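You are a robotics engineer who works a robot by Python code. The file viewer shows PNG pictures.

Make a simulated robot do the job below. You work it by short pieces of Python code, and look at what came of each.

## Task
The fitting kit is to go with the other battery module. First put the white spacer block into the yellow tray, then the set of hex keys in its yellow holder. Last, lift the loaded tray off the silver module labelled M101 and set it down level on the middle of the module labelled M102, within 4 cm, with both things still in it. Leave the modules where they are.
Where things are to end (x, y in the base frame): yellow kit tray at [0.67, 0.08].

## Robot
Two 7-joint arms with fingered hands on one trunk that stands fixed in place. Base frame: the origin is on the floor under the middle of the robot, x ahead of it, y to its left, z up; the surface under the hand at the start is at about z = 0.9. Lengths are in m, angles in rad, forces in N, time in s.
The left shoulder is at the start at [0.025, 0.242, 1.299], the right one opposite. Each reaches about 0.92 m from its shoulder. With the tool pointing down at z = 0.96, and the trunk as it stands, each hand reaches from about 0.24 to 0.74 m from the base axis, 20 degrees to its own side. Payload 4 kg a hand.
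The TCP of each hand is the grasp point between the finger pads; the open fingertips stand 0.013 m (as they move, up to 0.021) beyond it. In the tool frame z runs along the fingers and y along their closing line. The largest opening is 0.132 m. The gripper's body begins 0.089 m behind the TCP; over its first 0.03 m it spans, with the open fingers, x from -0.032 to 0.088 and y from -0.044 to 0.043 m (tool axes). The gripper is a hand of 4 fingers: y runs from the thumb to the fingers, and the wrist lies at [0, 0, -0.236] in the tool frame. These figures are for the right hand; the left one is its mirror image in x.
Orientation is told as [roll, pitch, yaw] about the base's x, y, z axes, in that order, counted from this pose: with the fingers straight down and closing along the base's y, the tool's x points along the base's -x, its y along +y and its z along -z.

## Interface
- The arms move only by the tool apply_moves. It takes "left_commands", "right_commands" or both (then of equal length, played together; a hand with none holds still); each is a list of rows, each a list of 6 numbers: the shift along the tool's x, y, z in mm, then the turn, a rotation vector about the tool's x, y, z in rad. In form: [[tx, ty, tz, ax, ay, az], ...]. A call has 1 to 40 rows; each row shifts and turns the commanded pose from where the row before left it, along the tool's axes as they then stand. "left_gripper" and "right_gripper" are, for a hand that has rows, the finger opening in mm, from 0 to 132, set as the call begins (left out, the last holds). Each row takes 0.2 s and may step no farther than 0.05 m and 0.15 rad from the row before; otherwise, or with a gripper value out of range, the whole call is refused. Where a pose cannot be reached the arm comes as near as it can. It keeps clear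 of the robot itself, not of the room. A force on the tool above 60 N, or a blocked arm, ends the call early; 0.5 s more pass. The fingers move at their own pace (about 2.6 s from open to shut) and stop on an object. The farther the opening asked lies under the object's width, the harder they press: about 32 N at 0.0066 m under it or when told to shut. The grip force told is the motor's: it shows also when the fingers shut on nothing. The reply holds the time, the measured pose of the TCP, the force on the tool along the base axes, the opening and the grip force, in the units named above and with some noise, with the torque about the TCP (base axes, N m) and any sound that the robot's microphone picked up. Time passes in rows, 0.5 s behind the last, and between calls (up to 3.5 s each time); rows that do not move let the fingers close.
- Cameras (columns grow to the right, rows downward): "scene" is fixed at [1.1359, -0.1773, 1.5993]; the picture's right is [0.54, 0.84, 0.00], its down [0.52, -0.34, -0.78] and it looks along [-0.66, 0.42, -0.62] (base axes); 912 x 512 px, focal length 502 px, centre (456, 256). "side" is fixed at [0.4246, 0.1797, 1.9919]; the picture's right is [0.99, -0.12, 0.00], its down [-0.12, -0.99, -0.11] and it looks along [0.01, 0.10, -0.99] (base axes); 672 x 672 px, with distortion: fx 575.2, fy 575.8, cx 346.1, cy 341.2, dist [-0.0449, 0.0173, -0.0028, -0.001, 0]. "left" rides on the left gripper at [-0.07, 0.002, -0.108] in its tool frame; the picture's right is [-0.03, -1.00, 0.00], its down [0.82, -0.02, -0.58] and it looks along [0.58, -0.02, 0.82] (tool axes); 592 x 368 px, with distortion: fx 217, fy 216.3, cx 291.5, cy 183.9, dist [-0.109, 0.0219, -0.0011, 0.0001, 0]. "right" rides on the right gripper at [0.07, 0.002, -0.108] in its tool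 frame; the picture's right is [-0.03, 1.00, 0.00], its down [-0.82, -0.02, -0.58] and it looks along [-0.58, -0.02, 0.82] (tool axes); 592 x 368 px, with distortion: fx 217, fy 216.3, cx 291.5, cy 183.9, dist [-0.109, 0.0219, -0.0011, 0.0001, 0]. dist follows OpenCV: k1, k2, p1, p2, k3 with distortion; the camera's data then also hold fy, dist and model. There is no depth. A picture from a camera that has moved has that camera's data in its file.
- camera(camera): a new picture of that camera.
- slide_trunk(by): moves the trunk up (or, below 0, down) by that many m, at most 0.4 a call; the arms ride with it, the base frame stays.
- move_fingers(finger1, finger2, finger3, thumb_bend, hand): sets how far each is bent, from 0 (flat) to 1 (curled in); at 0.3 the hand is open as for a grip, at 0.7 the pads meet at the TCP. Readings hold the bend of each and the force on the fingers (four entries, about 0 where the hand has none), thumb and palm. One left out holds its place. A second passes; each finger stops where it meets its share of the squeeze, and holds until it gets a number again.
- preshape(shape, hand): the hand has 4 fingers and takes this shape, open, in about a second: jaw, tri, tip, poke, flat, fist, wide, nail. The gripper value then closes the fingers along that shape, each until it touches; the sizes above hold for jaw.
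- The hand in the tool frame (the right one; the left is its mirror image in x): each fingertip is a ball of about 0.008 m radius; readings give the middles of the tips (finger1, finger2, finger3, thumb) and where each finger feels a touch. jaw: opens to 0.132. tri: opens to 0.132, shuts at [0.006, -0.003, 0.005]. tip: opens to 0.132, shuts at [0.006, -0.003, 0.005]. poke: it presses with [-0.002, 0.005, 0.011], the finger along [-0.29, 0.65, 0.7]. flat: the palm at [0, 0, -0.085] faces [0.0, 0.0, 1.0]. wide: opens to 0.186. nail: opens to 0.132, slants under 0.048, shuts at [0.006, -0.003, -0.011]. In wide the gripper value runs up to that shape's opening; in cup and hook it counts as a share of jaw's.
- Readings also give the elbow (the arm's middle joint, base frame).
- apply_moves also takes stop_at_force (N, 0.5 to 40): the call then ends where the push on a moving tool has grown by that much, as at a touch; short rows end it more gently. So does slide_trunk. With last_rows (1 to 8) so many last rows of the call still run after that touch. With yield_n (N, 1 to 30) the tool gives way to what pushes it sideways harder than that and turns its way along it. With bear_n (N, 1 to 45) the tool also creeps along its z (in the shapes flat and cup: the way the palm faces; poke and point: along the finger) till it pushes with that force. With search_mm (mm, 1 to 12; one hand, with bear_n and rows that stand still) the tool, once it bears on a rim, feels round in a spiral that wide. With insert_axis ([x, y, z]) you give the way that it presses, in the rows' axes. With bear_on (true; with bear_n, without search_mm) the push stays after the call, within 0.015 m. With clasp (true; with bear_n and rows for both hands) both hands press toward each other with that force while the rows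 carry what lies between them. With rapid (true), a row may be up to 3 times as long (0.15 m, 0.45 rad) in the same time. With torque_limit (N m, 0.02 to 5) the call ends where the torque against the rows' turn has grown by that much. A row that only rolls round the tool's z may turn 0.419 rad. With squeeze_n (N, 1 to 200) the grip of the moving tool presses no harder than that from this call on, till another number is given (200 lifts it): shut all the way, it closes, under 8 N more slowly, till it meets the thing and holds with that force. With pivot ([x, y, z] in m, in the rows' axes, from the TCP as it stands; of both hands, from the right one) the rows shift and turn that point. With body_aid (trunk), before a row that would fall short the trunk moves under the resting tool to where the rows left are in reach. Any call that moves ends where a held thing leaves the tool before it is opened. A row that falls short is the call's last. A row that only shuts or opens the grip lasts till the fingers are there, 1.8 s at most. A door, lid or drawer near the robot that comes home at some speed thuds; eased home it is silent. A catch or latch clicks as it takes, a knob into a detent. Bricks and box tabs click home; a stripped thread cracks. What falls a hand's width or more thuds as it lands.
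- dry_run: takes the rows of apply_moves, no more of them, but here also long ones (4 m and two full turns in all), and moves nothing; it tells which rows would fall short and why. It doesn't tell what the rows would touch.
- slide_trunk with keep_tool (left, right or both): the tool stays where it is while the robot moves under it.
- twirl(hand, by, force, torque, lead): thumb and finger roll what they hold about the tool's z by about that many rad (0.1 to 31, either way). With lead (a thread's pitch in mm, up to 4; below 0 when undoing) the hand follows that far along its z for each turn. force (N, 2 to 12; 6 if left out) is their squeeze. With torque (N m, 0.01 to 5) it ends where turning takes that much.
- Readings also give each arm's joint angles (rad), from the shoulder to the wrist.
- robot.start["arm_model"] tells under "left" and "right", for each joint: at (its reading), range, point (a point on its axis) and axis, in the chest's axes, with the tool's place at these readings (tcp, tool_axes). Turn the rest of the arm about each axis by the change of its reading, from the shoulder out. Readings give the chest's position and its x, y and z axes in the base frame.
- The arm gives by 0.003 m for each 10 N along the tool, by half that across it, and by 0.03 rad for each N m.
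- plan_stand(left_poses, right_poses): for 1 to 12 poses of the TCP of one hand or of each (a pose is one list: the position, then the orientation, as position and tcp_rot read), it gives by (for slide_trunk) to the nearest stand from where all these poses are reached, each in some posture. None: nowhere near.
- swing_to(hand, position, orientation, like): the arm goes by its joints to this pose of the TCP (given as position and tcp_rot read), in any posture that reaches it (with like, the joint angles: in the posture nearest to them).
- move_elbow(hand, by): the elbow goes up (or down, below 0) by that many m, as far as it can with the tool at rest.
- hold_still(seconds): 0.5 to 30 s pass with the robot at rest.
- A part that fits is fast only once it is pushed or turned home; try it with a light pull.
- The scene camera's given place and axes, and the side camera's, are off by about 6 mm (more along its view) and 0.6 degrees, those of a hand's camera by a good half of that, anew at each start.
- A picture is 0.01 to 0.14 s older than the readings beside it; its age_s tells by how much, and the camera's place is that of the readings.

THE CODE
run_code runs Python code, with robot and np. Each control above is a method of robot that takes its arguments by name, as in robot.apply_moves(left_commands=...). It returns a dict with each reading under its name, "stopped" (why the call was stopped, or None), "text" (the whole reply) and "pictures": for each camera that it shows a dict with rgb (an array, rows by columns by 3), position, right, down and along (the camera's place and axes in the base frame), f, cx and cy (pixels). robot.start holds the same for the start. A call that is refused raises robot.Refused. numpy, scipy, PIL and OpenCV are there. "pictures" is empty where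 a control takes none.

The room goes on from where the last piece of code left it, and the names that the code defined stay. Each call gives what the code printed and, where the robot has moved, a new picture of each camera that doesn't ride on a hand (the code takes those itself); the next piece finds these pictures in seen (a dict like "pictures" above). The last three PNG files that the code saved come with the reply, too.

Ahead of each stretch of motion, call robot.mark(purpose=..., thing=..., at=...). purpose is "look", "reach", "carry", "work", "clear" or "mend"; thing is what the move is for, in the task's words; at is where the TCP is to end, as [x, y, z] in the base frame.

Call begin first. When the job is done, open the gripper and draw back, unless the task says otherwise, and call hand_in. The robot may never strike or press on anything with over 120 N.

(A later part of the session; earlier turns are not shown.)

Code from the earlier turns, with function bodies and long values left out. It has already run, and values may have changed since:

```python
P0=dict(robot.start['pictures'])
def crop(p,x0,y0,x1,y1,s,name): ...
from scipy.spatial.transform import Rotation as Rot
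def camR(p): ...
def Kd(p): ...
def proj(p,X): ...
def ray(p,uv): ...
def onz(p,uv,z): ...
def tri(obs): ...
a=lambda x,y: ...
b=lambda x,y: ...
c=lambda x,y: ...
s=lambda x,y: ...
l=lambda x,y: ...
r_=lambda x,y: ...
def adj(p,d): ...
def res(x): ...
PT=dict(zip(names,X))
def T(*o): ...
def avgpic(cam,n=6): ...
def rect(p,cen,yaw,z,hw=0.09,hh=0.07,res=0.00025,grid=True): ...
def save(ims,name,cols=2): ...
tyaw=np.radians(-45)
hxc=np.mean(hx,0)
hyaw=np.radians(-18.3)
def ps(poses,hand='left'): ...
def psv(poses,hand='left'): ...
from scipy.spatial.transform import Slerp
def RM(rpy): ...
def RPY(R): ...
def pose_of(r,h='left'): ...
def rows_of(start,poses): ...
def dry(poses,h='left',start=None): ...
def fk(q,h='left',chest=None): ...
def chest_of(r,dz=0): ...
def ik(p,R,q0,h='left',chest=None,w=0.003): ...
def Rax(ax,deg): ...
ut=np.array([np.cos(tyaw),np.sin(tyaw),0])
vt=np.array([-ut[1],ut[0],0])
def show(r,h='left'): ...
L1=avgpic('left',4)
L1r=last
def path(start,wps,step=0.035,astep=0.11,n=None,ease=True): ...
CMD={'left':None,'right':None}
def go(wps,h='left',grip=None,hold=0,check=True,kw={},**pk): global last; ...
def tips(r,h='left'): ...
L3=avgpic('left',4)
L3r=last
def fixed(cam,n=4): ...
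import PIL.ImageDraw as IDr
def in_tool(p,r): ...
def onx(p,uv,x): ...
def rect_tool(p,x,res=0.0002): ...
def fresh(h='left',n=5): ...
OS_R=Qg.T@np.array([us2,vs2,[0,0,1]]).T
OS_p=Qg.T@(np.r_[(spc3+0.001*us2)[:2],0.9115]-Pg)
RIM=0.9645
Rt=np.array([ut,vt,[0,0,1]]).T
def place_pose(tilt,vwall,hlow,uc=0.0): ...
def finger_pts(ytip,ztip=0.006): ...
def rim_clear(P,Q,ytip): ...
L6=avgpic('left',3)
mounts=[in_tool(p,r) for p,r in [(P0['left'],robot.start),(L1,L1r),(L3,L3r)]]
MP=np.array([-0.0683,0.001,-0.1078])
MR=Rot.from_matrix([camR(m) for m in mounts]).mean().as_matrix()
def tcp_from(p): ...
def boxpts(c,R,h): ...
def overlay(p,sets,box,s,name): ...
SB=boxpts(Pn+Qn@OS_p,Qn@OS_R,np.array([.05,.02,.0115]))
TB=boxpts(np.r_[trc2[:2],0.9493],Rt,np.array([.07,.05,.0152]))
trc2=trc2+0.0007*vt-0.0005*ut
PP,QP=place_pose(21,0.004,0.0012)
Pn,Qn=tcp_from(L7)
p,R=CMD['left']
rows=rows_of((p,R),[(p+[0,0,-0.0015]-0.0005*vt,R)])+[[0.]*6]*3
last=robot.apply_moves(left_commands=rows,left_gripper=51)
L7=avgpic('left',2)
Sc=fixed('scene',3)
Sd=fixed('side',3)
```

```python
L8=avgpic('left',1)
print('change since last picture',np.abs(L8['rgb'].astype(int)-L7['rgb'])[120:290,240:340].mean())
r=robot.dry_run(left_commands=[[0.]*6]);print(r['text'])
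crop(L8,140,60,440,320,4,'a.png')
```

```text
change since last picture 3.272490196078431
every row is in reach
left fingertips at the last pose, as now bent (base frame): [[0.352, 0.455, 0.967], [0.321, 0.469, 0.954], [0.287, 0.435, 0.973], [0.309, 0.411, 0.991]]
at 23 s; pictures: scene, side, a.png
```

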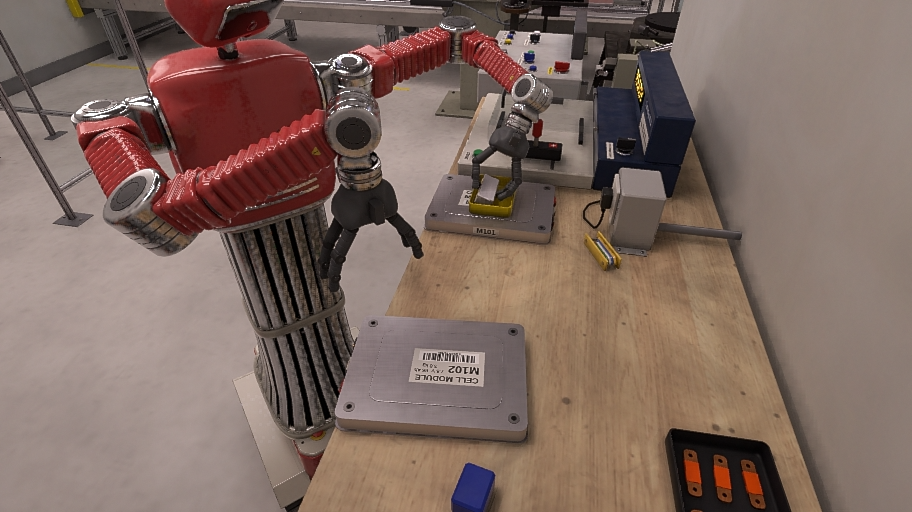

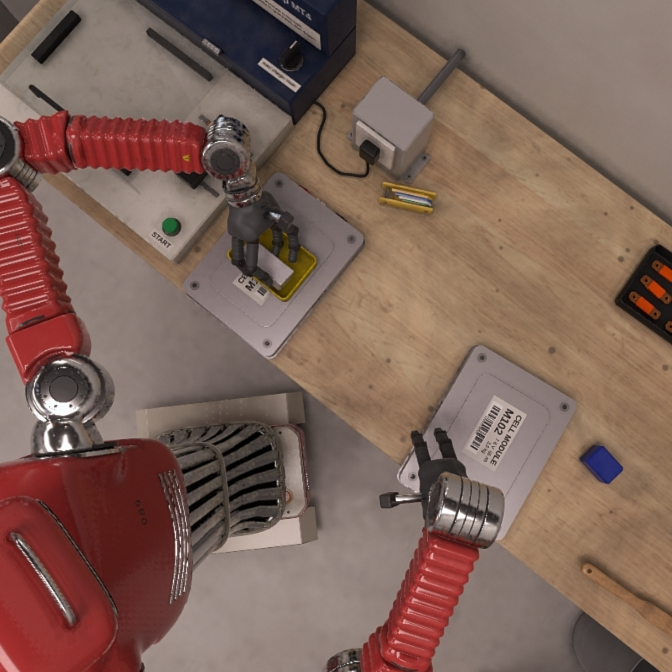

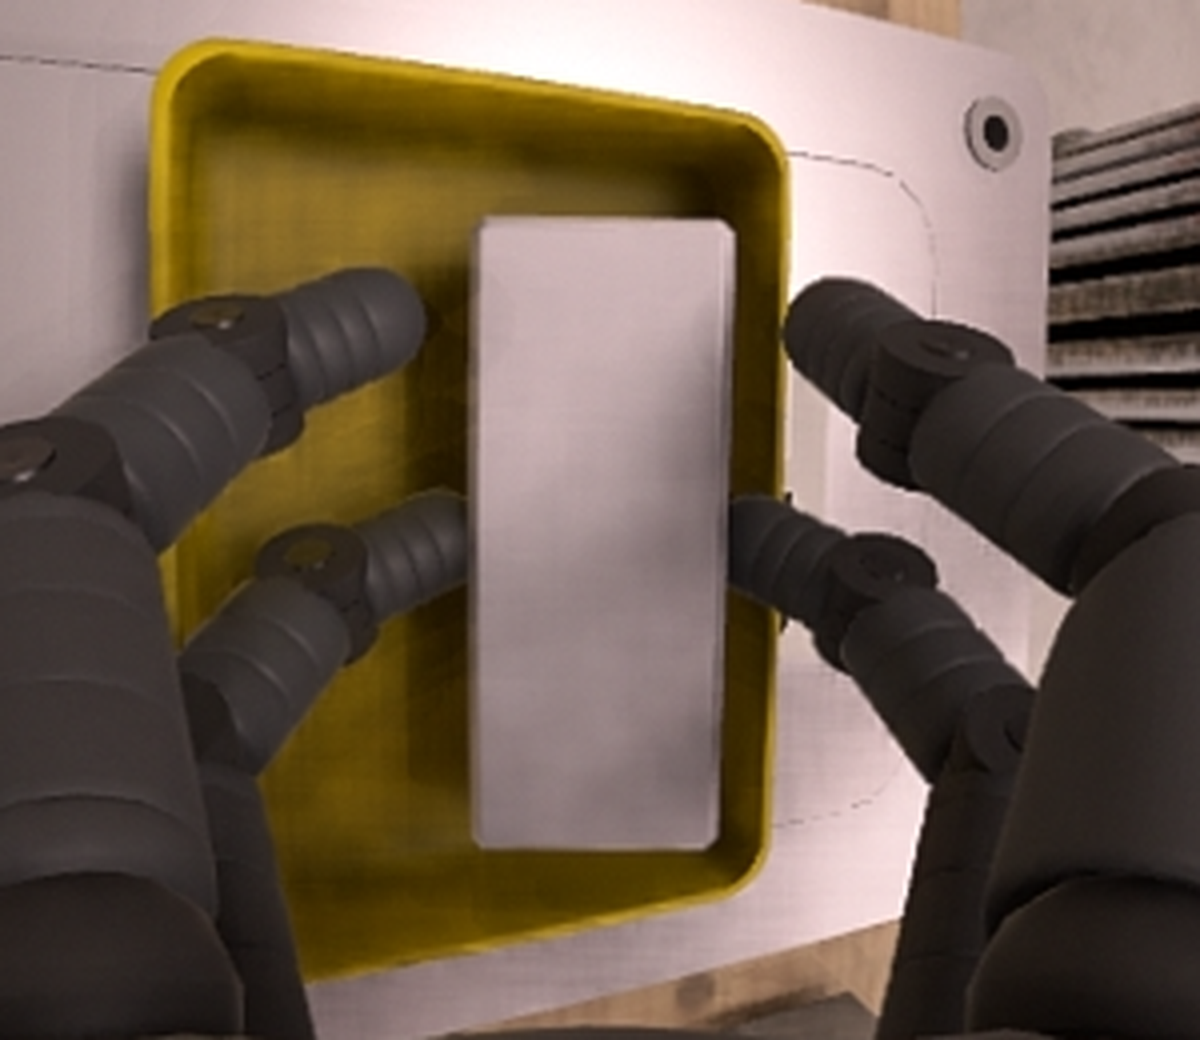

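```python
last=robot.move_fingers(finger2=0.555,finger3=0.54,hand='left')
print(last['text'][:700])
L7=avgpic('left',2);Sc=fixed('scene',3)
crop(L7,140,60,440,320,4,'a.png');crop(Sc,455,140,535,225,12,'b.png')
save([rect(L7,trc2,tyaw,0.960),rect(L7,trc2,tyaw,RIM)],'c.png')
```

```text
t: 24.7
left_position: [0.3166, 0.4449, 0.9751]
left_tcp_rot: [-0.417, -0.487, -0.591]
left_ft_force: [-0.7, 0.3, -0.8]
left_mean force: [-0.37, -0.19, 0.13]
left_torque: [-0.01, 0.02, 0.0]
left_gripper_width: 0.0513
left_gripper_force: 0.2
left_shape: fingers
left_bend: [0.55, 0.56, 0.54, 0.55]
left_finger forces: [0.1, 0.2, 0.0, 0.1, 0.0, 0.1]
left_fingertips: [[-0.0177, 0.0327, 0.0053], [0.0175, 0.0316, 0.0034], [0.0176, -0.0347, 0.0036], [-0.0182, -0.0333, 0.0053]]
left_joint angles: [1.388, 1.887, -1.442, 2.0, -0.923, 1.265, -2.288]
left_elbow: [-0.0397, 0.5895, 1.2086]
right_position: [0.5422, 0.0442, 1.0861]
right_tcp_rot: [-0.001, 0.002, 0.0]
right_ft_force: [0.7, -0.3, 0.5]
right_me
at 25 s; pictures: scene, side, a.png, b.png, c.png
```

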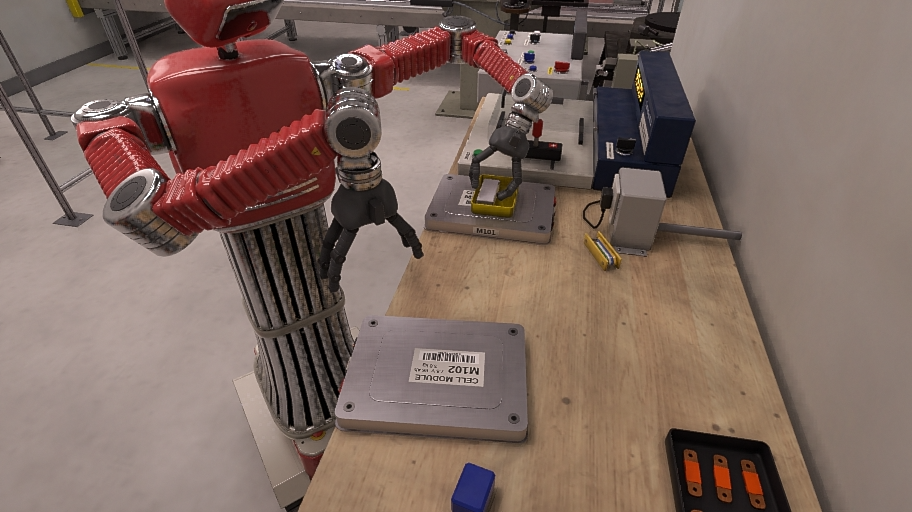

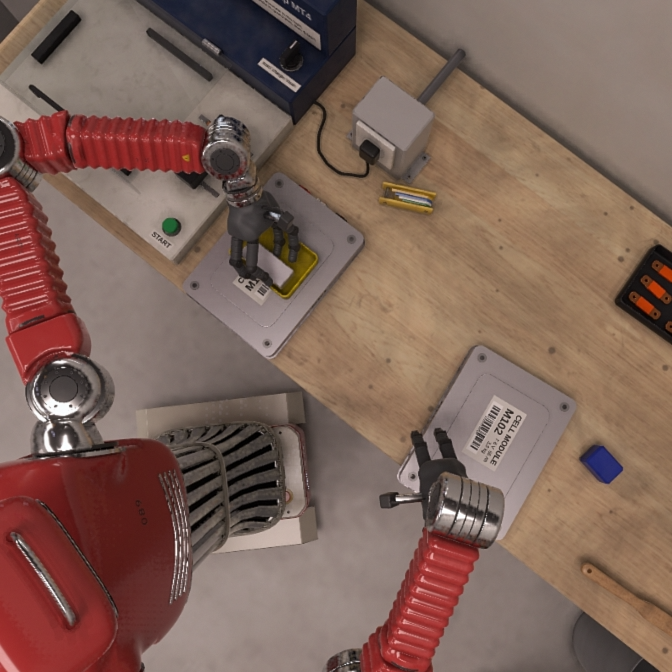

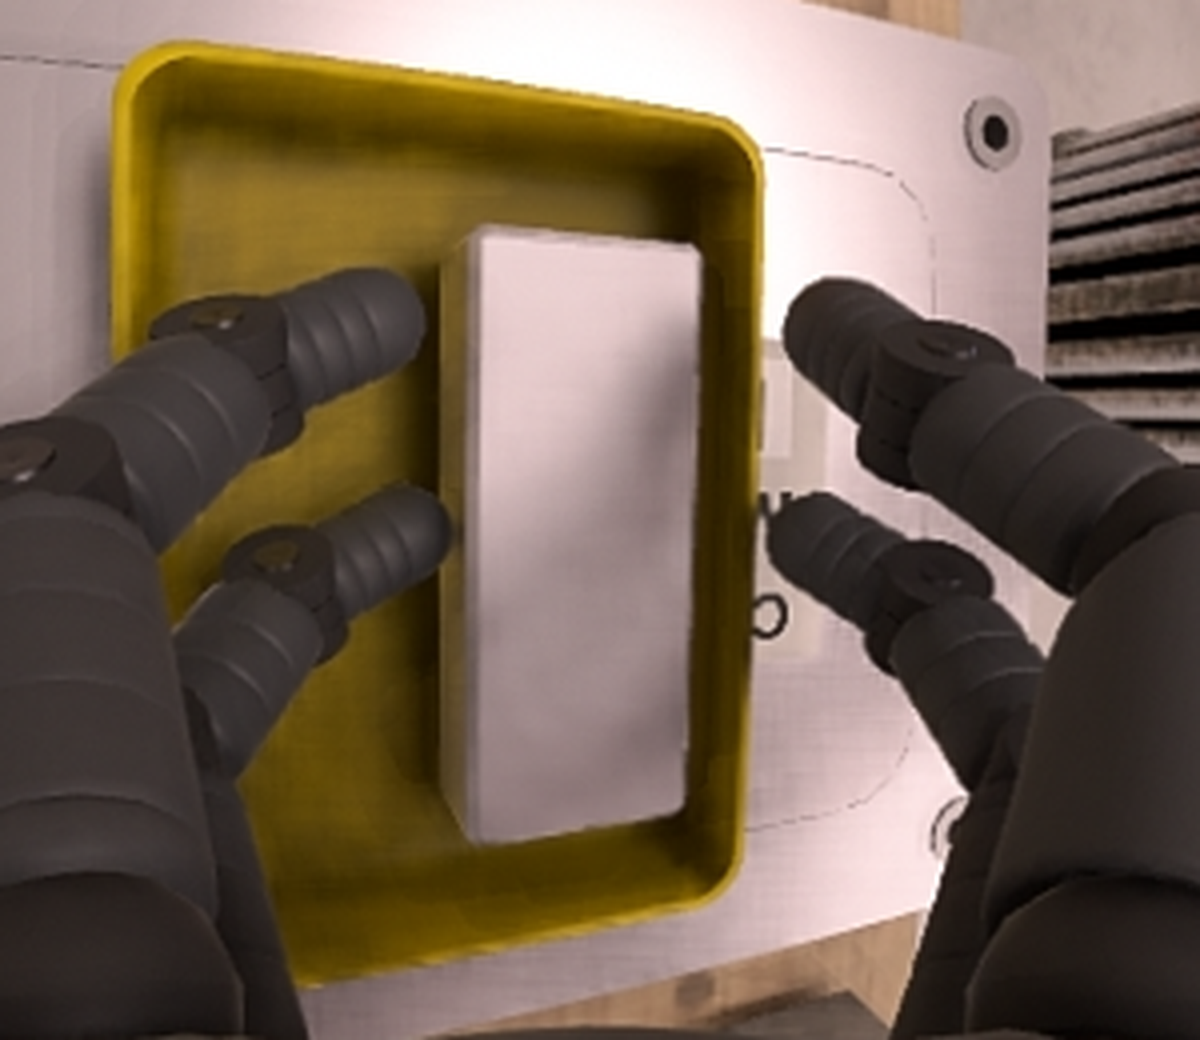

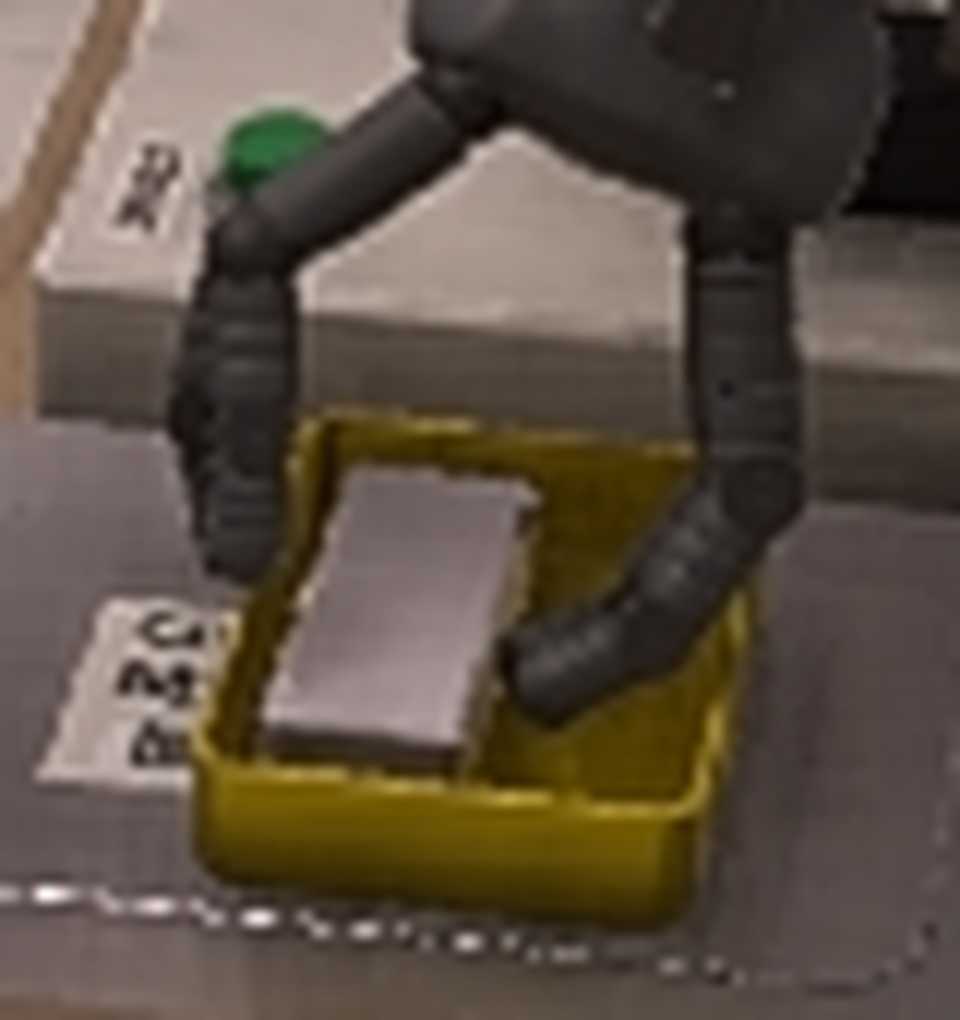

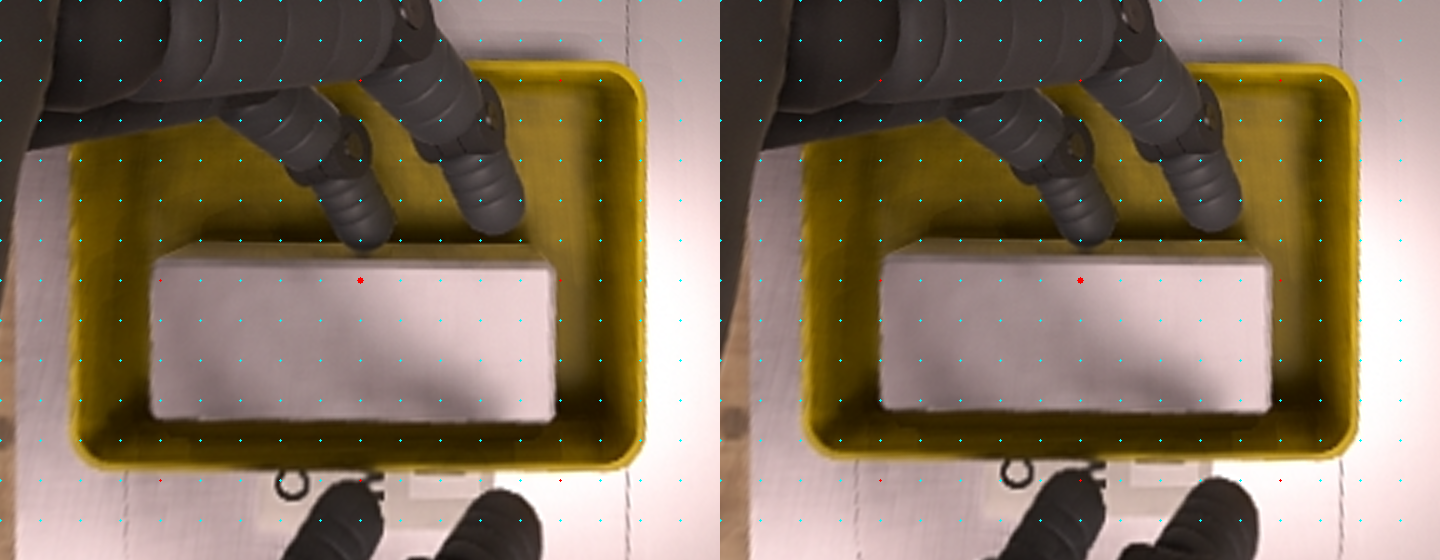

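```python
Sd=fixed('side',4);Sc=fixed('scene',4)
save([rect(p,hxc,hyaw,1.036,hw=0.1,hh=0.16,res=0.0004) for p in [Sd,Sc]],'a.png')
save([rect(p,hxc,hyaw,0.927,hh=0.06) for p in [Sd,Sc]]+[rect(p,hxc,hyaw,0.904,hh=0.06) for p in [Sd,Sc]],'b.png')
uh=np.array([np.cos(hyaw),np.sin(hyaw),0]);vh=np.array([-uh[1],uh[0],0]);Rh=np.array([uh,vh,[0,0,1]]).T
```

```text
at 25 s; pictures: a.png, b.png
```

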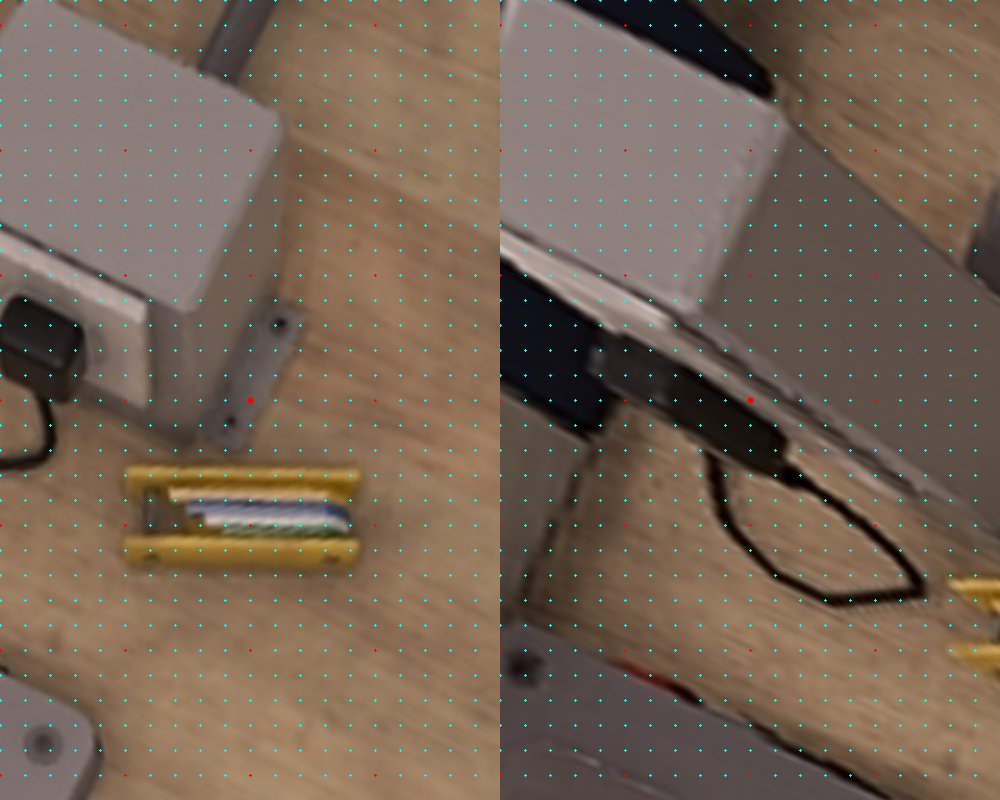

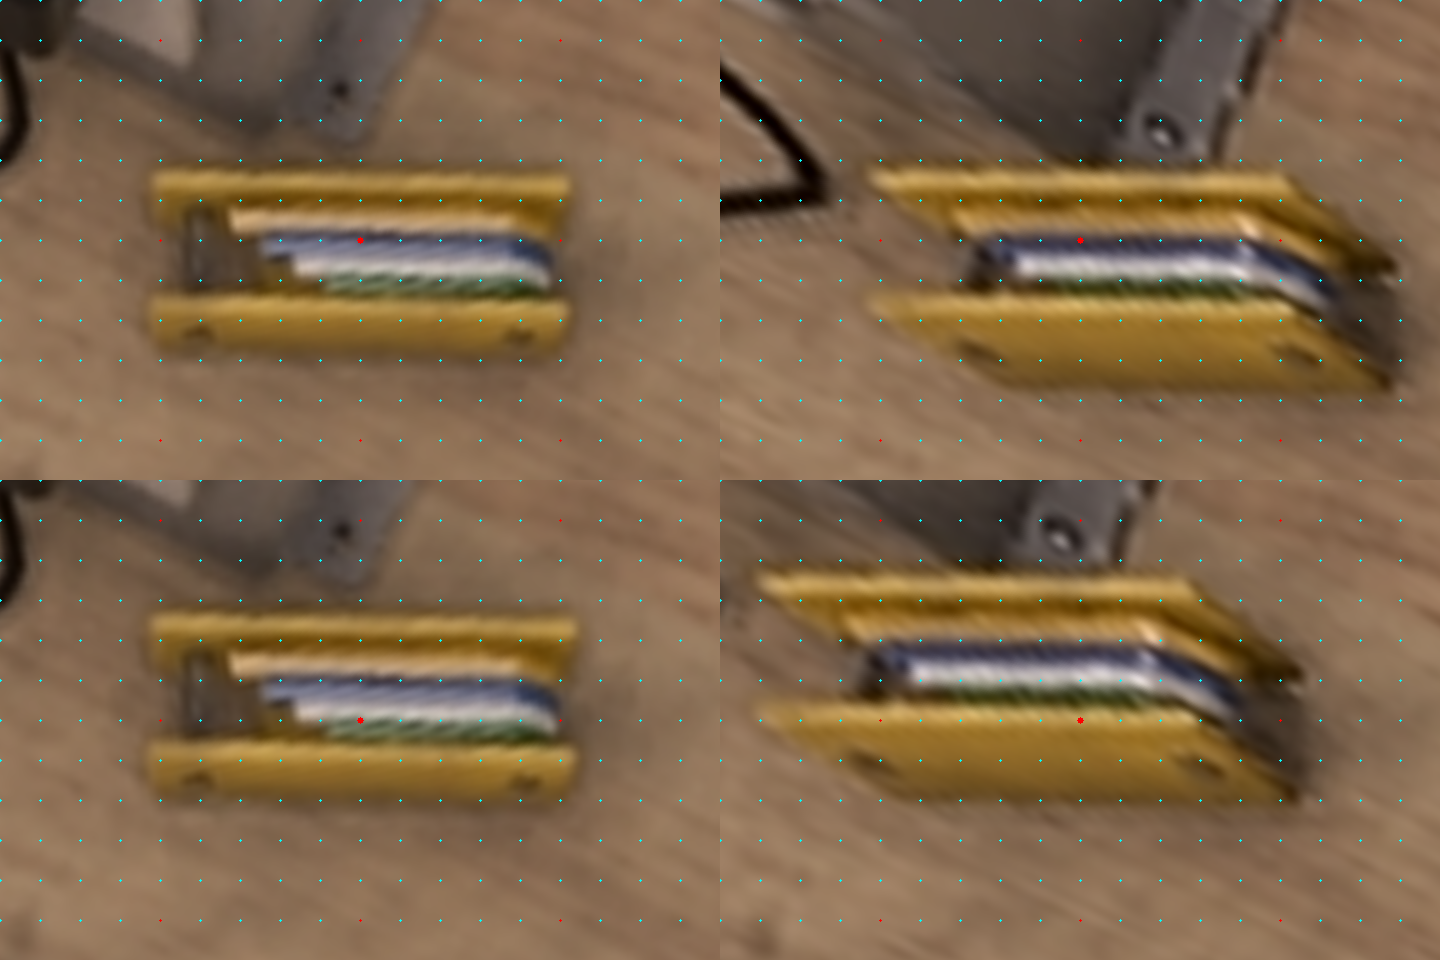

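```python
hxc2=hxc-0.0005*vh
RH=Rax(uh,3)@RM([0,0,hyaw]); print('tool z . vh',RH[:,2]@vh)
tH=np.r_[(hxc2+0.024*uh)[:2],0.9205]-RH@np.array([0,0,0.0055]); print(tH)
def box_clear(P,Q,ytip):
    def dist(X):
        L=(X-np.r_[hxc[:2],0])@Rh; d=L[:,:2]-[-0.023,0.034]
        a=d@[0.892,-0.452]; b=d@[-0.452,-0.892]; c=L[:,2]-1.04
        return np.linalg.norm(np.maximum(np.c_[a,b,c],0),axis=1)
    out=[]
    for sx in (-1,1):
        F=finger_pts(ytip); X=P+np.c_[np.full(len(F),0.018*sx),F[:,0],F[:,1]]@Q.T; out.append(np.min(dist(X)-F[:,2]))
    X=P+np.array([[x,0.046,z] for x in np.linspace(-.035,.035,8) for z in np.linspace(-.14,-.089,6)])@Q.T; out.append(dist(X).min())
    return np.round(np.array(out)*1000,1)
print(box_clear(tH,RH,0.032))
st=tcp_from(L7);CMD['left']=st
sl=Slerp([0,1],Rot.from_matrix([st[1],RH]))
hov=tH+[0,0,0.045]-0.006*vh
wps=[(st[0]+[0,0,0.04],st[1]),(np.array([0.40,0.452,1.04]),sl(0.4).as_matrix()),(np.array([0.56,0.495,1.015]),sl(0.95).as_matrix()),(hov,RH)]
ps_=path(st,wps,step=0.028,astep=0.1)
for p,R in ps_: print(p.round(3),box_clear(p,R,0.032))
```

```text
tool z . vh 0.05233595624294383
[0.60622325 0.55529861 0.92599246]
[42.   9.9  7.8]
[0.318 0.444 0.991] [216.8 223.1 209.6]
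[0.318 0.444 1.014] [216.9 223.1 217.6]
[0.33  0.445 1.026] [210.  216.3 218.4]
[0.358 0.447 1.035] [191.  197.5 204.3]
[0.39  0.451 1.04 ] [169.3 176.5 187.2]
[0.416 0.454 1.04 ] [150.8 158.8 171.7]
[0.443 0.459 1.038] [130.8 139.6 154.7]
[0.47  0.464 1.035] [110.8 119.3 138.8]
[0.497 0.471 1.031] [ 92.9  98.4 124.2]
[0.522 0.479 1.026] [ 78.4  78.5 110.7]
[0.545 0.487 1.02 ] [68.3 61.6 98.6]
[0.563 0.497 1.014] [62.1 47.6 87. ]
[0.579 0.511 1.003] [55.7 31.5 67.6]
[0.593 0.529 0.988] [50.8 18.7 44.7]
[0.601 0.543 0.976] [46.8 14.7 29.9]
[0.604 0.55  0.971] [44.8 12.6 24.6]
at 25 s; pictures: none, as the robot has not moved
```

```python
robot.mark(purpose='reach',thing='set of hex keys in its yellow holder',at=tH.tolist())
go(wps,grip=48,step=0.028,astep=0.1)
show(last)
L9=avgpic('left',3);Sc=fixed('scene',4);Sd=fixed('side',4)
print(tcp_from(L9)[0]-hov)
crop(L9,0,0,592,368,2,'a.png')
save([rect(p,hxc,hyaw,0.927,hh=0.06) for p in [L9,Sc]],'b.png')
save([rect(p,trc2,tyaw,RIM) for p in [Sd,Sc]],'c.png')
```

```text
16 rows; err mm [-3.3  2.9  0.5] rot [0.001 0.002 0.001]
stopped None t 28.3
  position [0.601, 0.5525, 0.9715]
  tcp_rot [0.053, 0.002, -0.318]
  ft_force [-0.1, 1.0, -0.6]
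  torque [0.0, -0.01, -0.01]
  gripper_width 0.0477
  gripper_force 0.1
  bend [0.56, 0.56, 0.56, 0.55]
  finger forces [0.0, 0.1, 0.0, 0.1, 0.0, 0.1]
  fingertips [[-0.0184, 0.0317, 0.0045], [0.0188, 0.0313, 0.0047], [0.0179, -0.0313, 0.0049], [-0.0182, -0.0322, 0.0057]]
  joint angles [1.499, 0.92, -1.211, 0.939, -1.838, 1.705, -1.908]
  elbow [0.2711, 0.5058, 1.1685]
[-0.00209726  0.00198168  0.00027403]
at 28 s; pictures: scene, side, a.png, b.png, c.png
```

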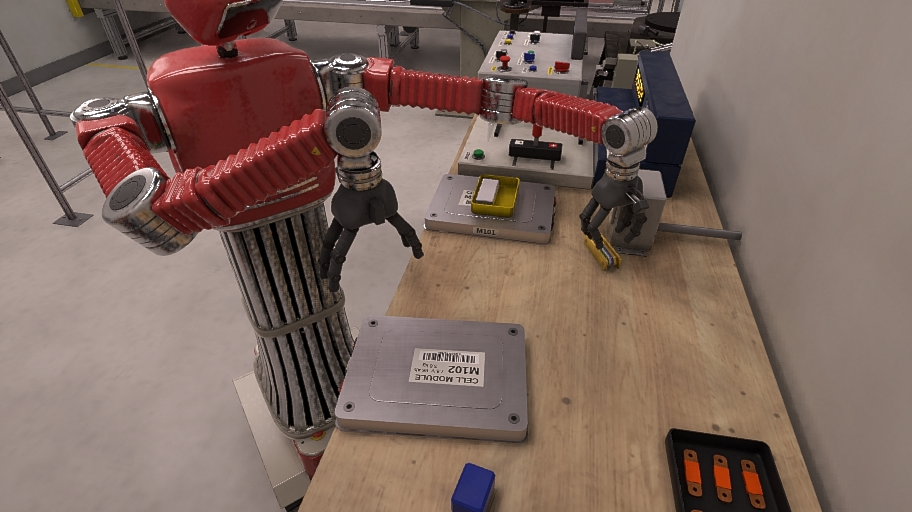

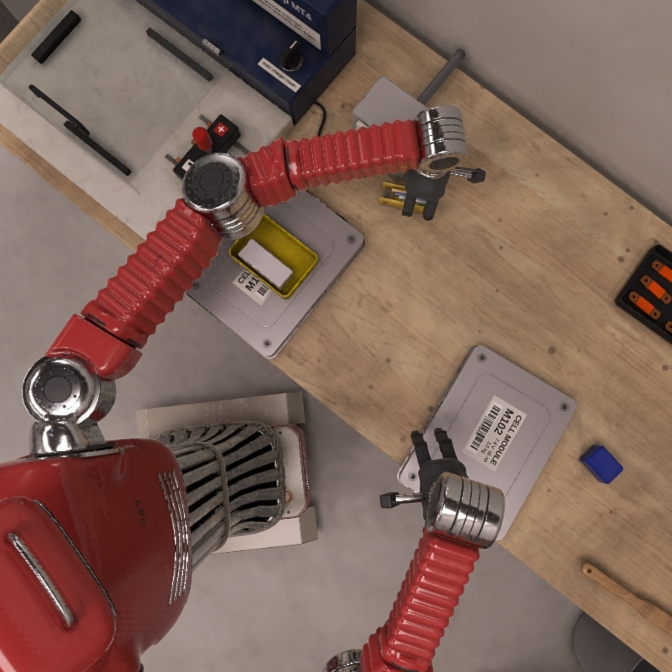

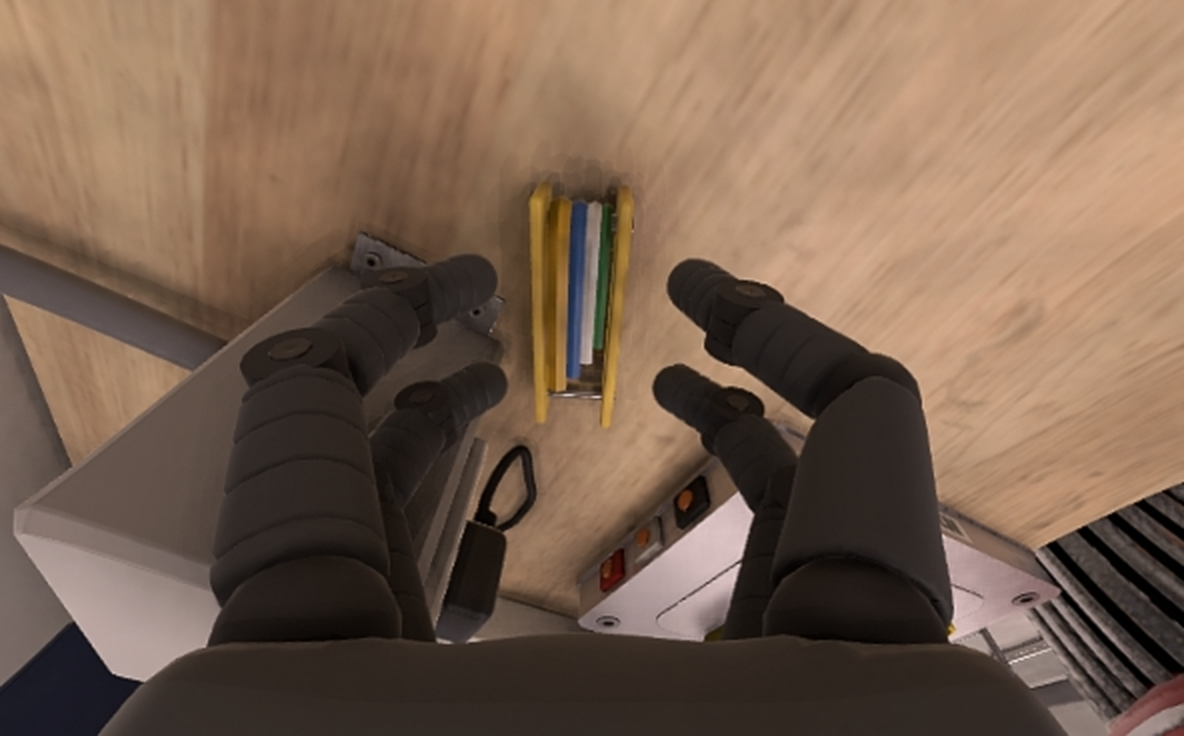

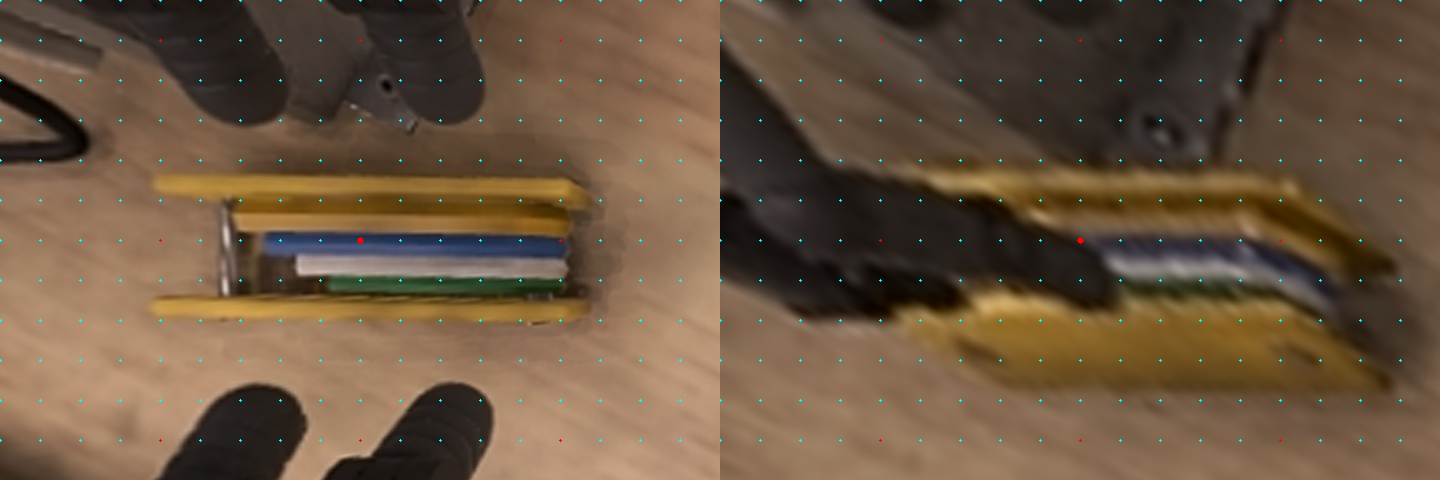

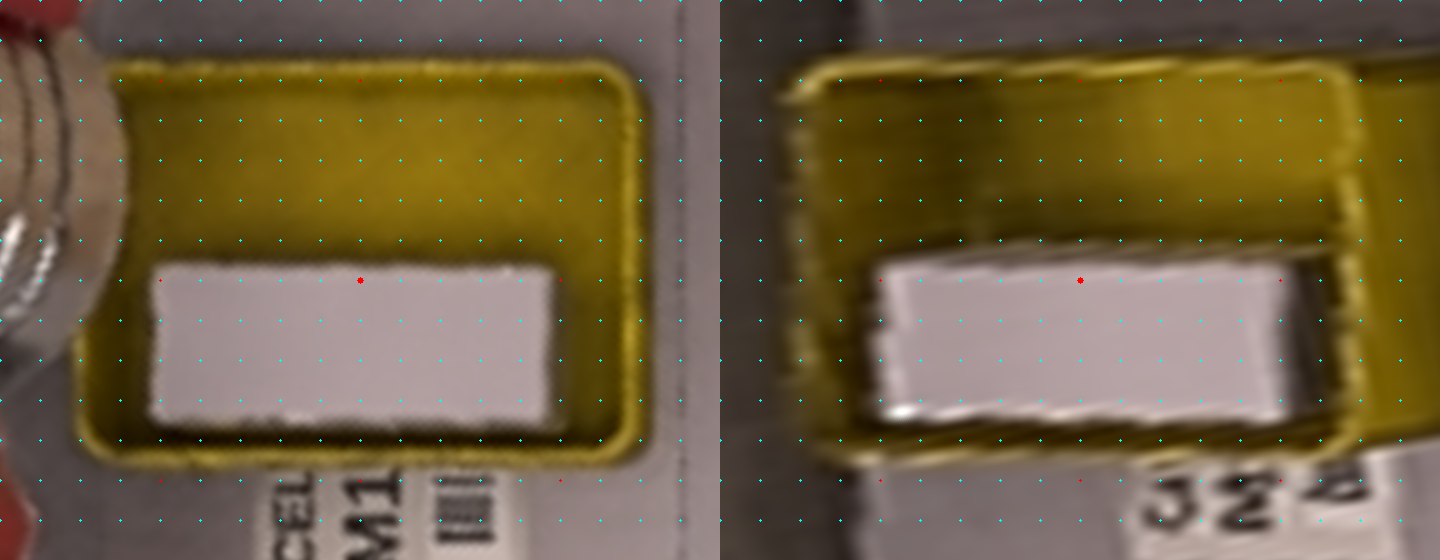

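```python
hxc2=hxc-0.0017*vh+0.0005*uh
tH=np.r_[(hxc2+0.0235*uh)[:2],0.9205]-RH@np.array([0,0,0.0052])
CMD['left']=tcp_from(L9)
go([(tH,RH)],n=6,kw=dict(stop_at_force=6))
show(last);print(((tips(last)-np.r_[hxc2[:2],0])@Rh).round(4))
L10=avgpic('left',3);print(tcp_from(L10)[0]-tH)
crop(L10,140,40,440,300,4,'a.png')
save([rect(L10,hxc2,hyaw,0.927,hh=0.06)],'b.png',1)
```

```text
6 rows; err mm [1.1 0.5 0.6] rot [ 0.001 -0.     0.001]
stopped None t 30.5
  position [0.607, 0.5547, 0.9263]
  tcp_rot [0.053, 0.0, -0.318]
  ft_force [0.4, 0.6, 0.2]
  torque [-0.02, 0.02, 0.01]
  gripper_width 0.0477
  gripper_force 0.0
  bend [0.56, 0.56, 0.56, 0.55]
  finger forces [0.0, 0.0, 0.0, 0.1, 0.0, 0.1]
  fingertips [[-0.0184, 0.0317, 0.0045], [0.0188, 0.0313, 0.0047], [0.0179, -0.0313, 0.0049], [-0.0182, -0.0322, 0.0057]]
  joint angles [1.429, 0.902, -1.22, 0.897, -1.838, 1.618, -1.925]
  elbow [0.2757, 0.5045, 1.1489]
[[ 0.0428  0.0325  0.9235]
 [ 0.0056  0.0321  0.9233]
 [ 0.0066 -0.0304  0.9197]
 [ 0.0427 -0.0312  0.9189]]
[ 1.86750228e-03 -1.46010043e-05  2.91050675e-05]
at 31 s; pictures: scene, side, a.png, b.png
```

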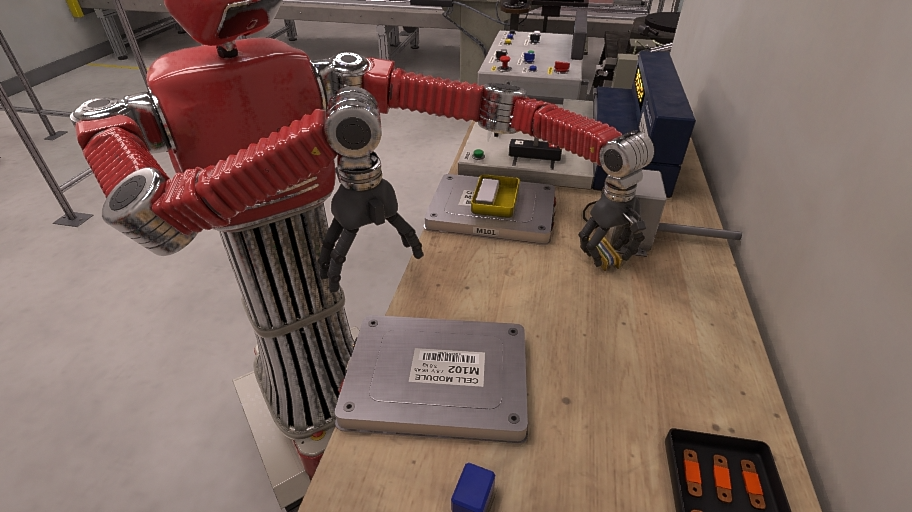

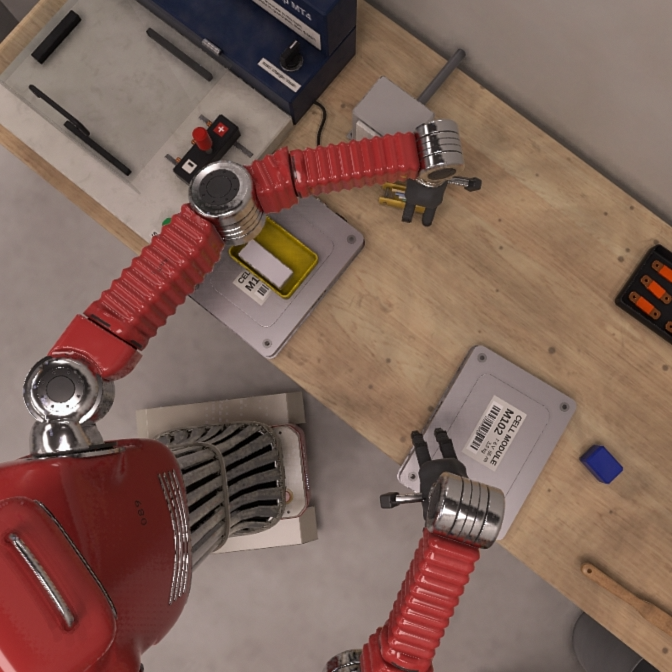

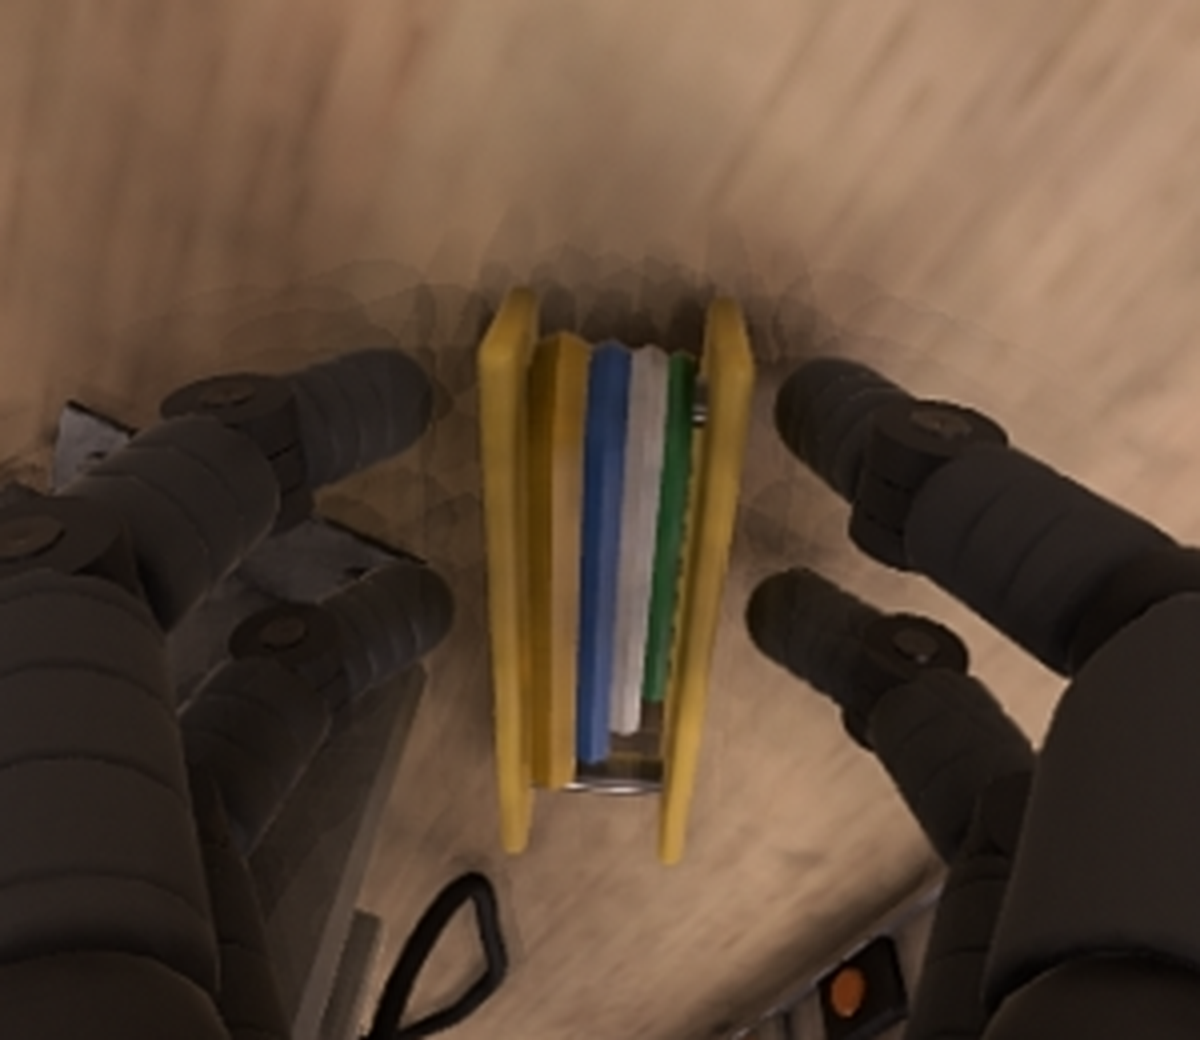

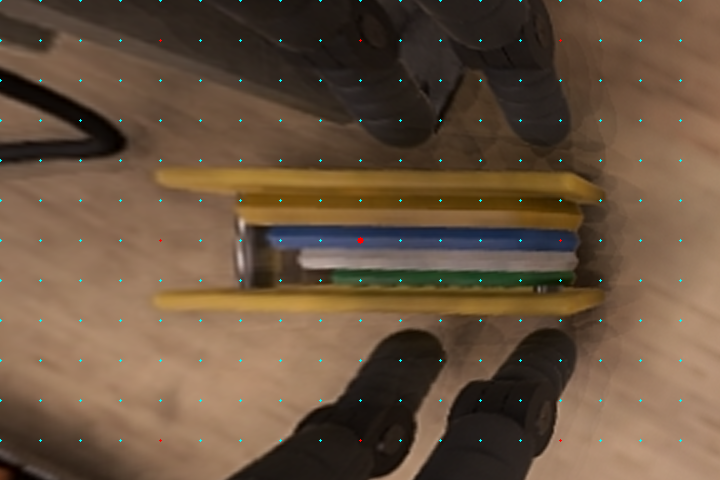

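```python
p,R=CMD['left']
rows=rows_of((p,R),[(p+[0,0,-0.001],R)])+[[0.]*6]*3
last=robot.apply_moves(left_commands=rows,left_gripper=26,squeeze_n=24); CMD['left']=(p+[0,0,-0.001],R)
print(last['text'][:750]);print(((tips(last)-np.r_[hxc2[:2],0])@Rh).round(4))
L10=avgpic('left',3)
crop(L10,140,40,440,300,4,'a.png')
save([rect(L10,hxc2,hyaw,0.927,hh=0.06)],'b.png',1)
```

```text
t: 31.8
left_position: [0.6068, 0.5549, 0.925]
left_tcp_rot: [0.053, 0.0, -0.318]
left_ft_force: [0.1, 0.9, 0.3]
left_mean force: [-0.04, -0.05, 0.07]
left_torque: [-0.01, -0.02, 0.01]
left_gripper_width: 0.0321
left_gripper_force: 23.8
left_shape: jaw
left_bend: [0.61, 0.61, 0.61, 0.6]
left_finger forces: [20.9, 20.9, 20.3, 0.1, 21.6, 0.1]
left_fingertips: [[-0.0186, 0.0216, 0.0049], [0.0177, 0.0236, 0.0047], [0.0185, -0.0236, 0.0045], [-0.0187, -0.0225, 0.0047]]
left_touch: [[-0.0187, 0.0174, 0.0053], [0.0185, 0.018, 0.0044], [0.0187, -0.0181, 0.0047], [-0.0179, -0.0179, 0.0055]]
left_joint angles: [1.428, 0.901, -1.22, 0.895, -1.838, 1.614, -1.925]
left_elbow: [0.2766, 0.4988, 1.1491]
right_position: [0.5426, 0.0443, 1.0864]
right_tcp_ro
[[ 0.0427  0.0226  0.9213]
 [ 0.0064  0.0245  0.9216]
 [ 0.0057 -0.0226  0.9193]
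 [ 0.0429 -0.0215  0.9191]]
at 32 s; pictures: scene, side, a.png, b.png
```

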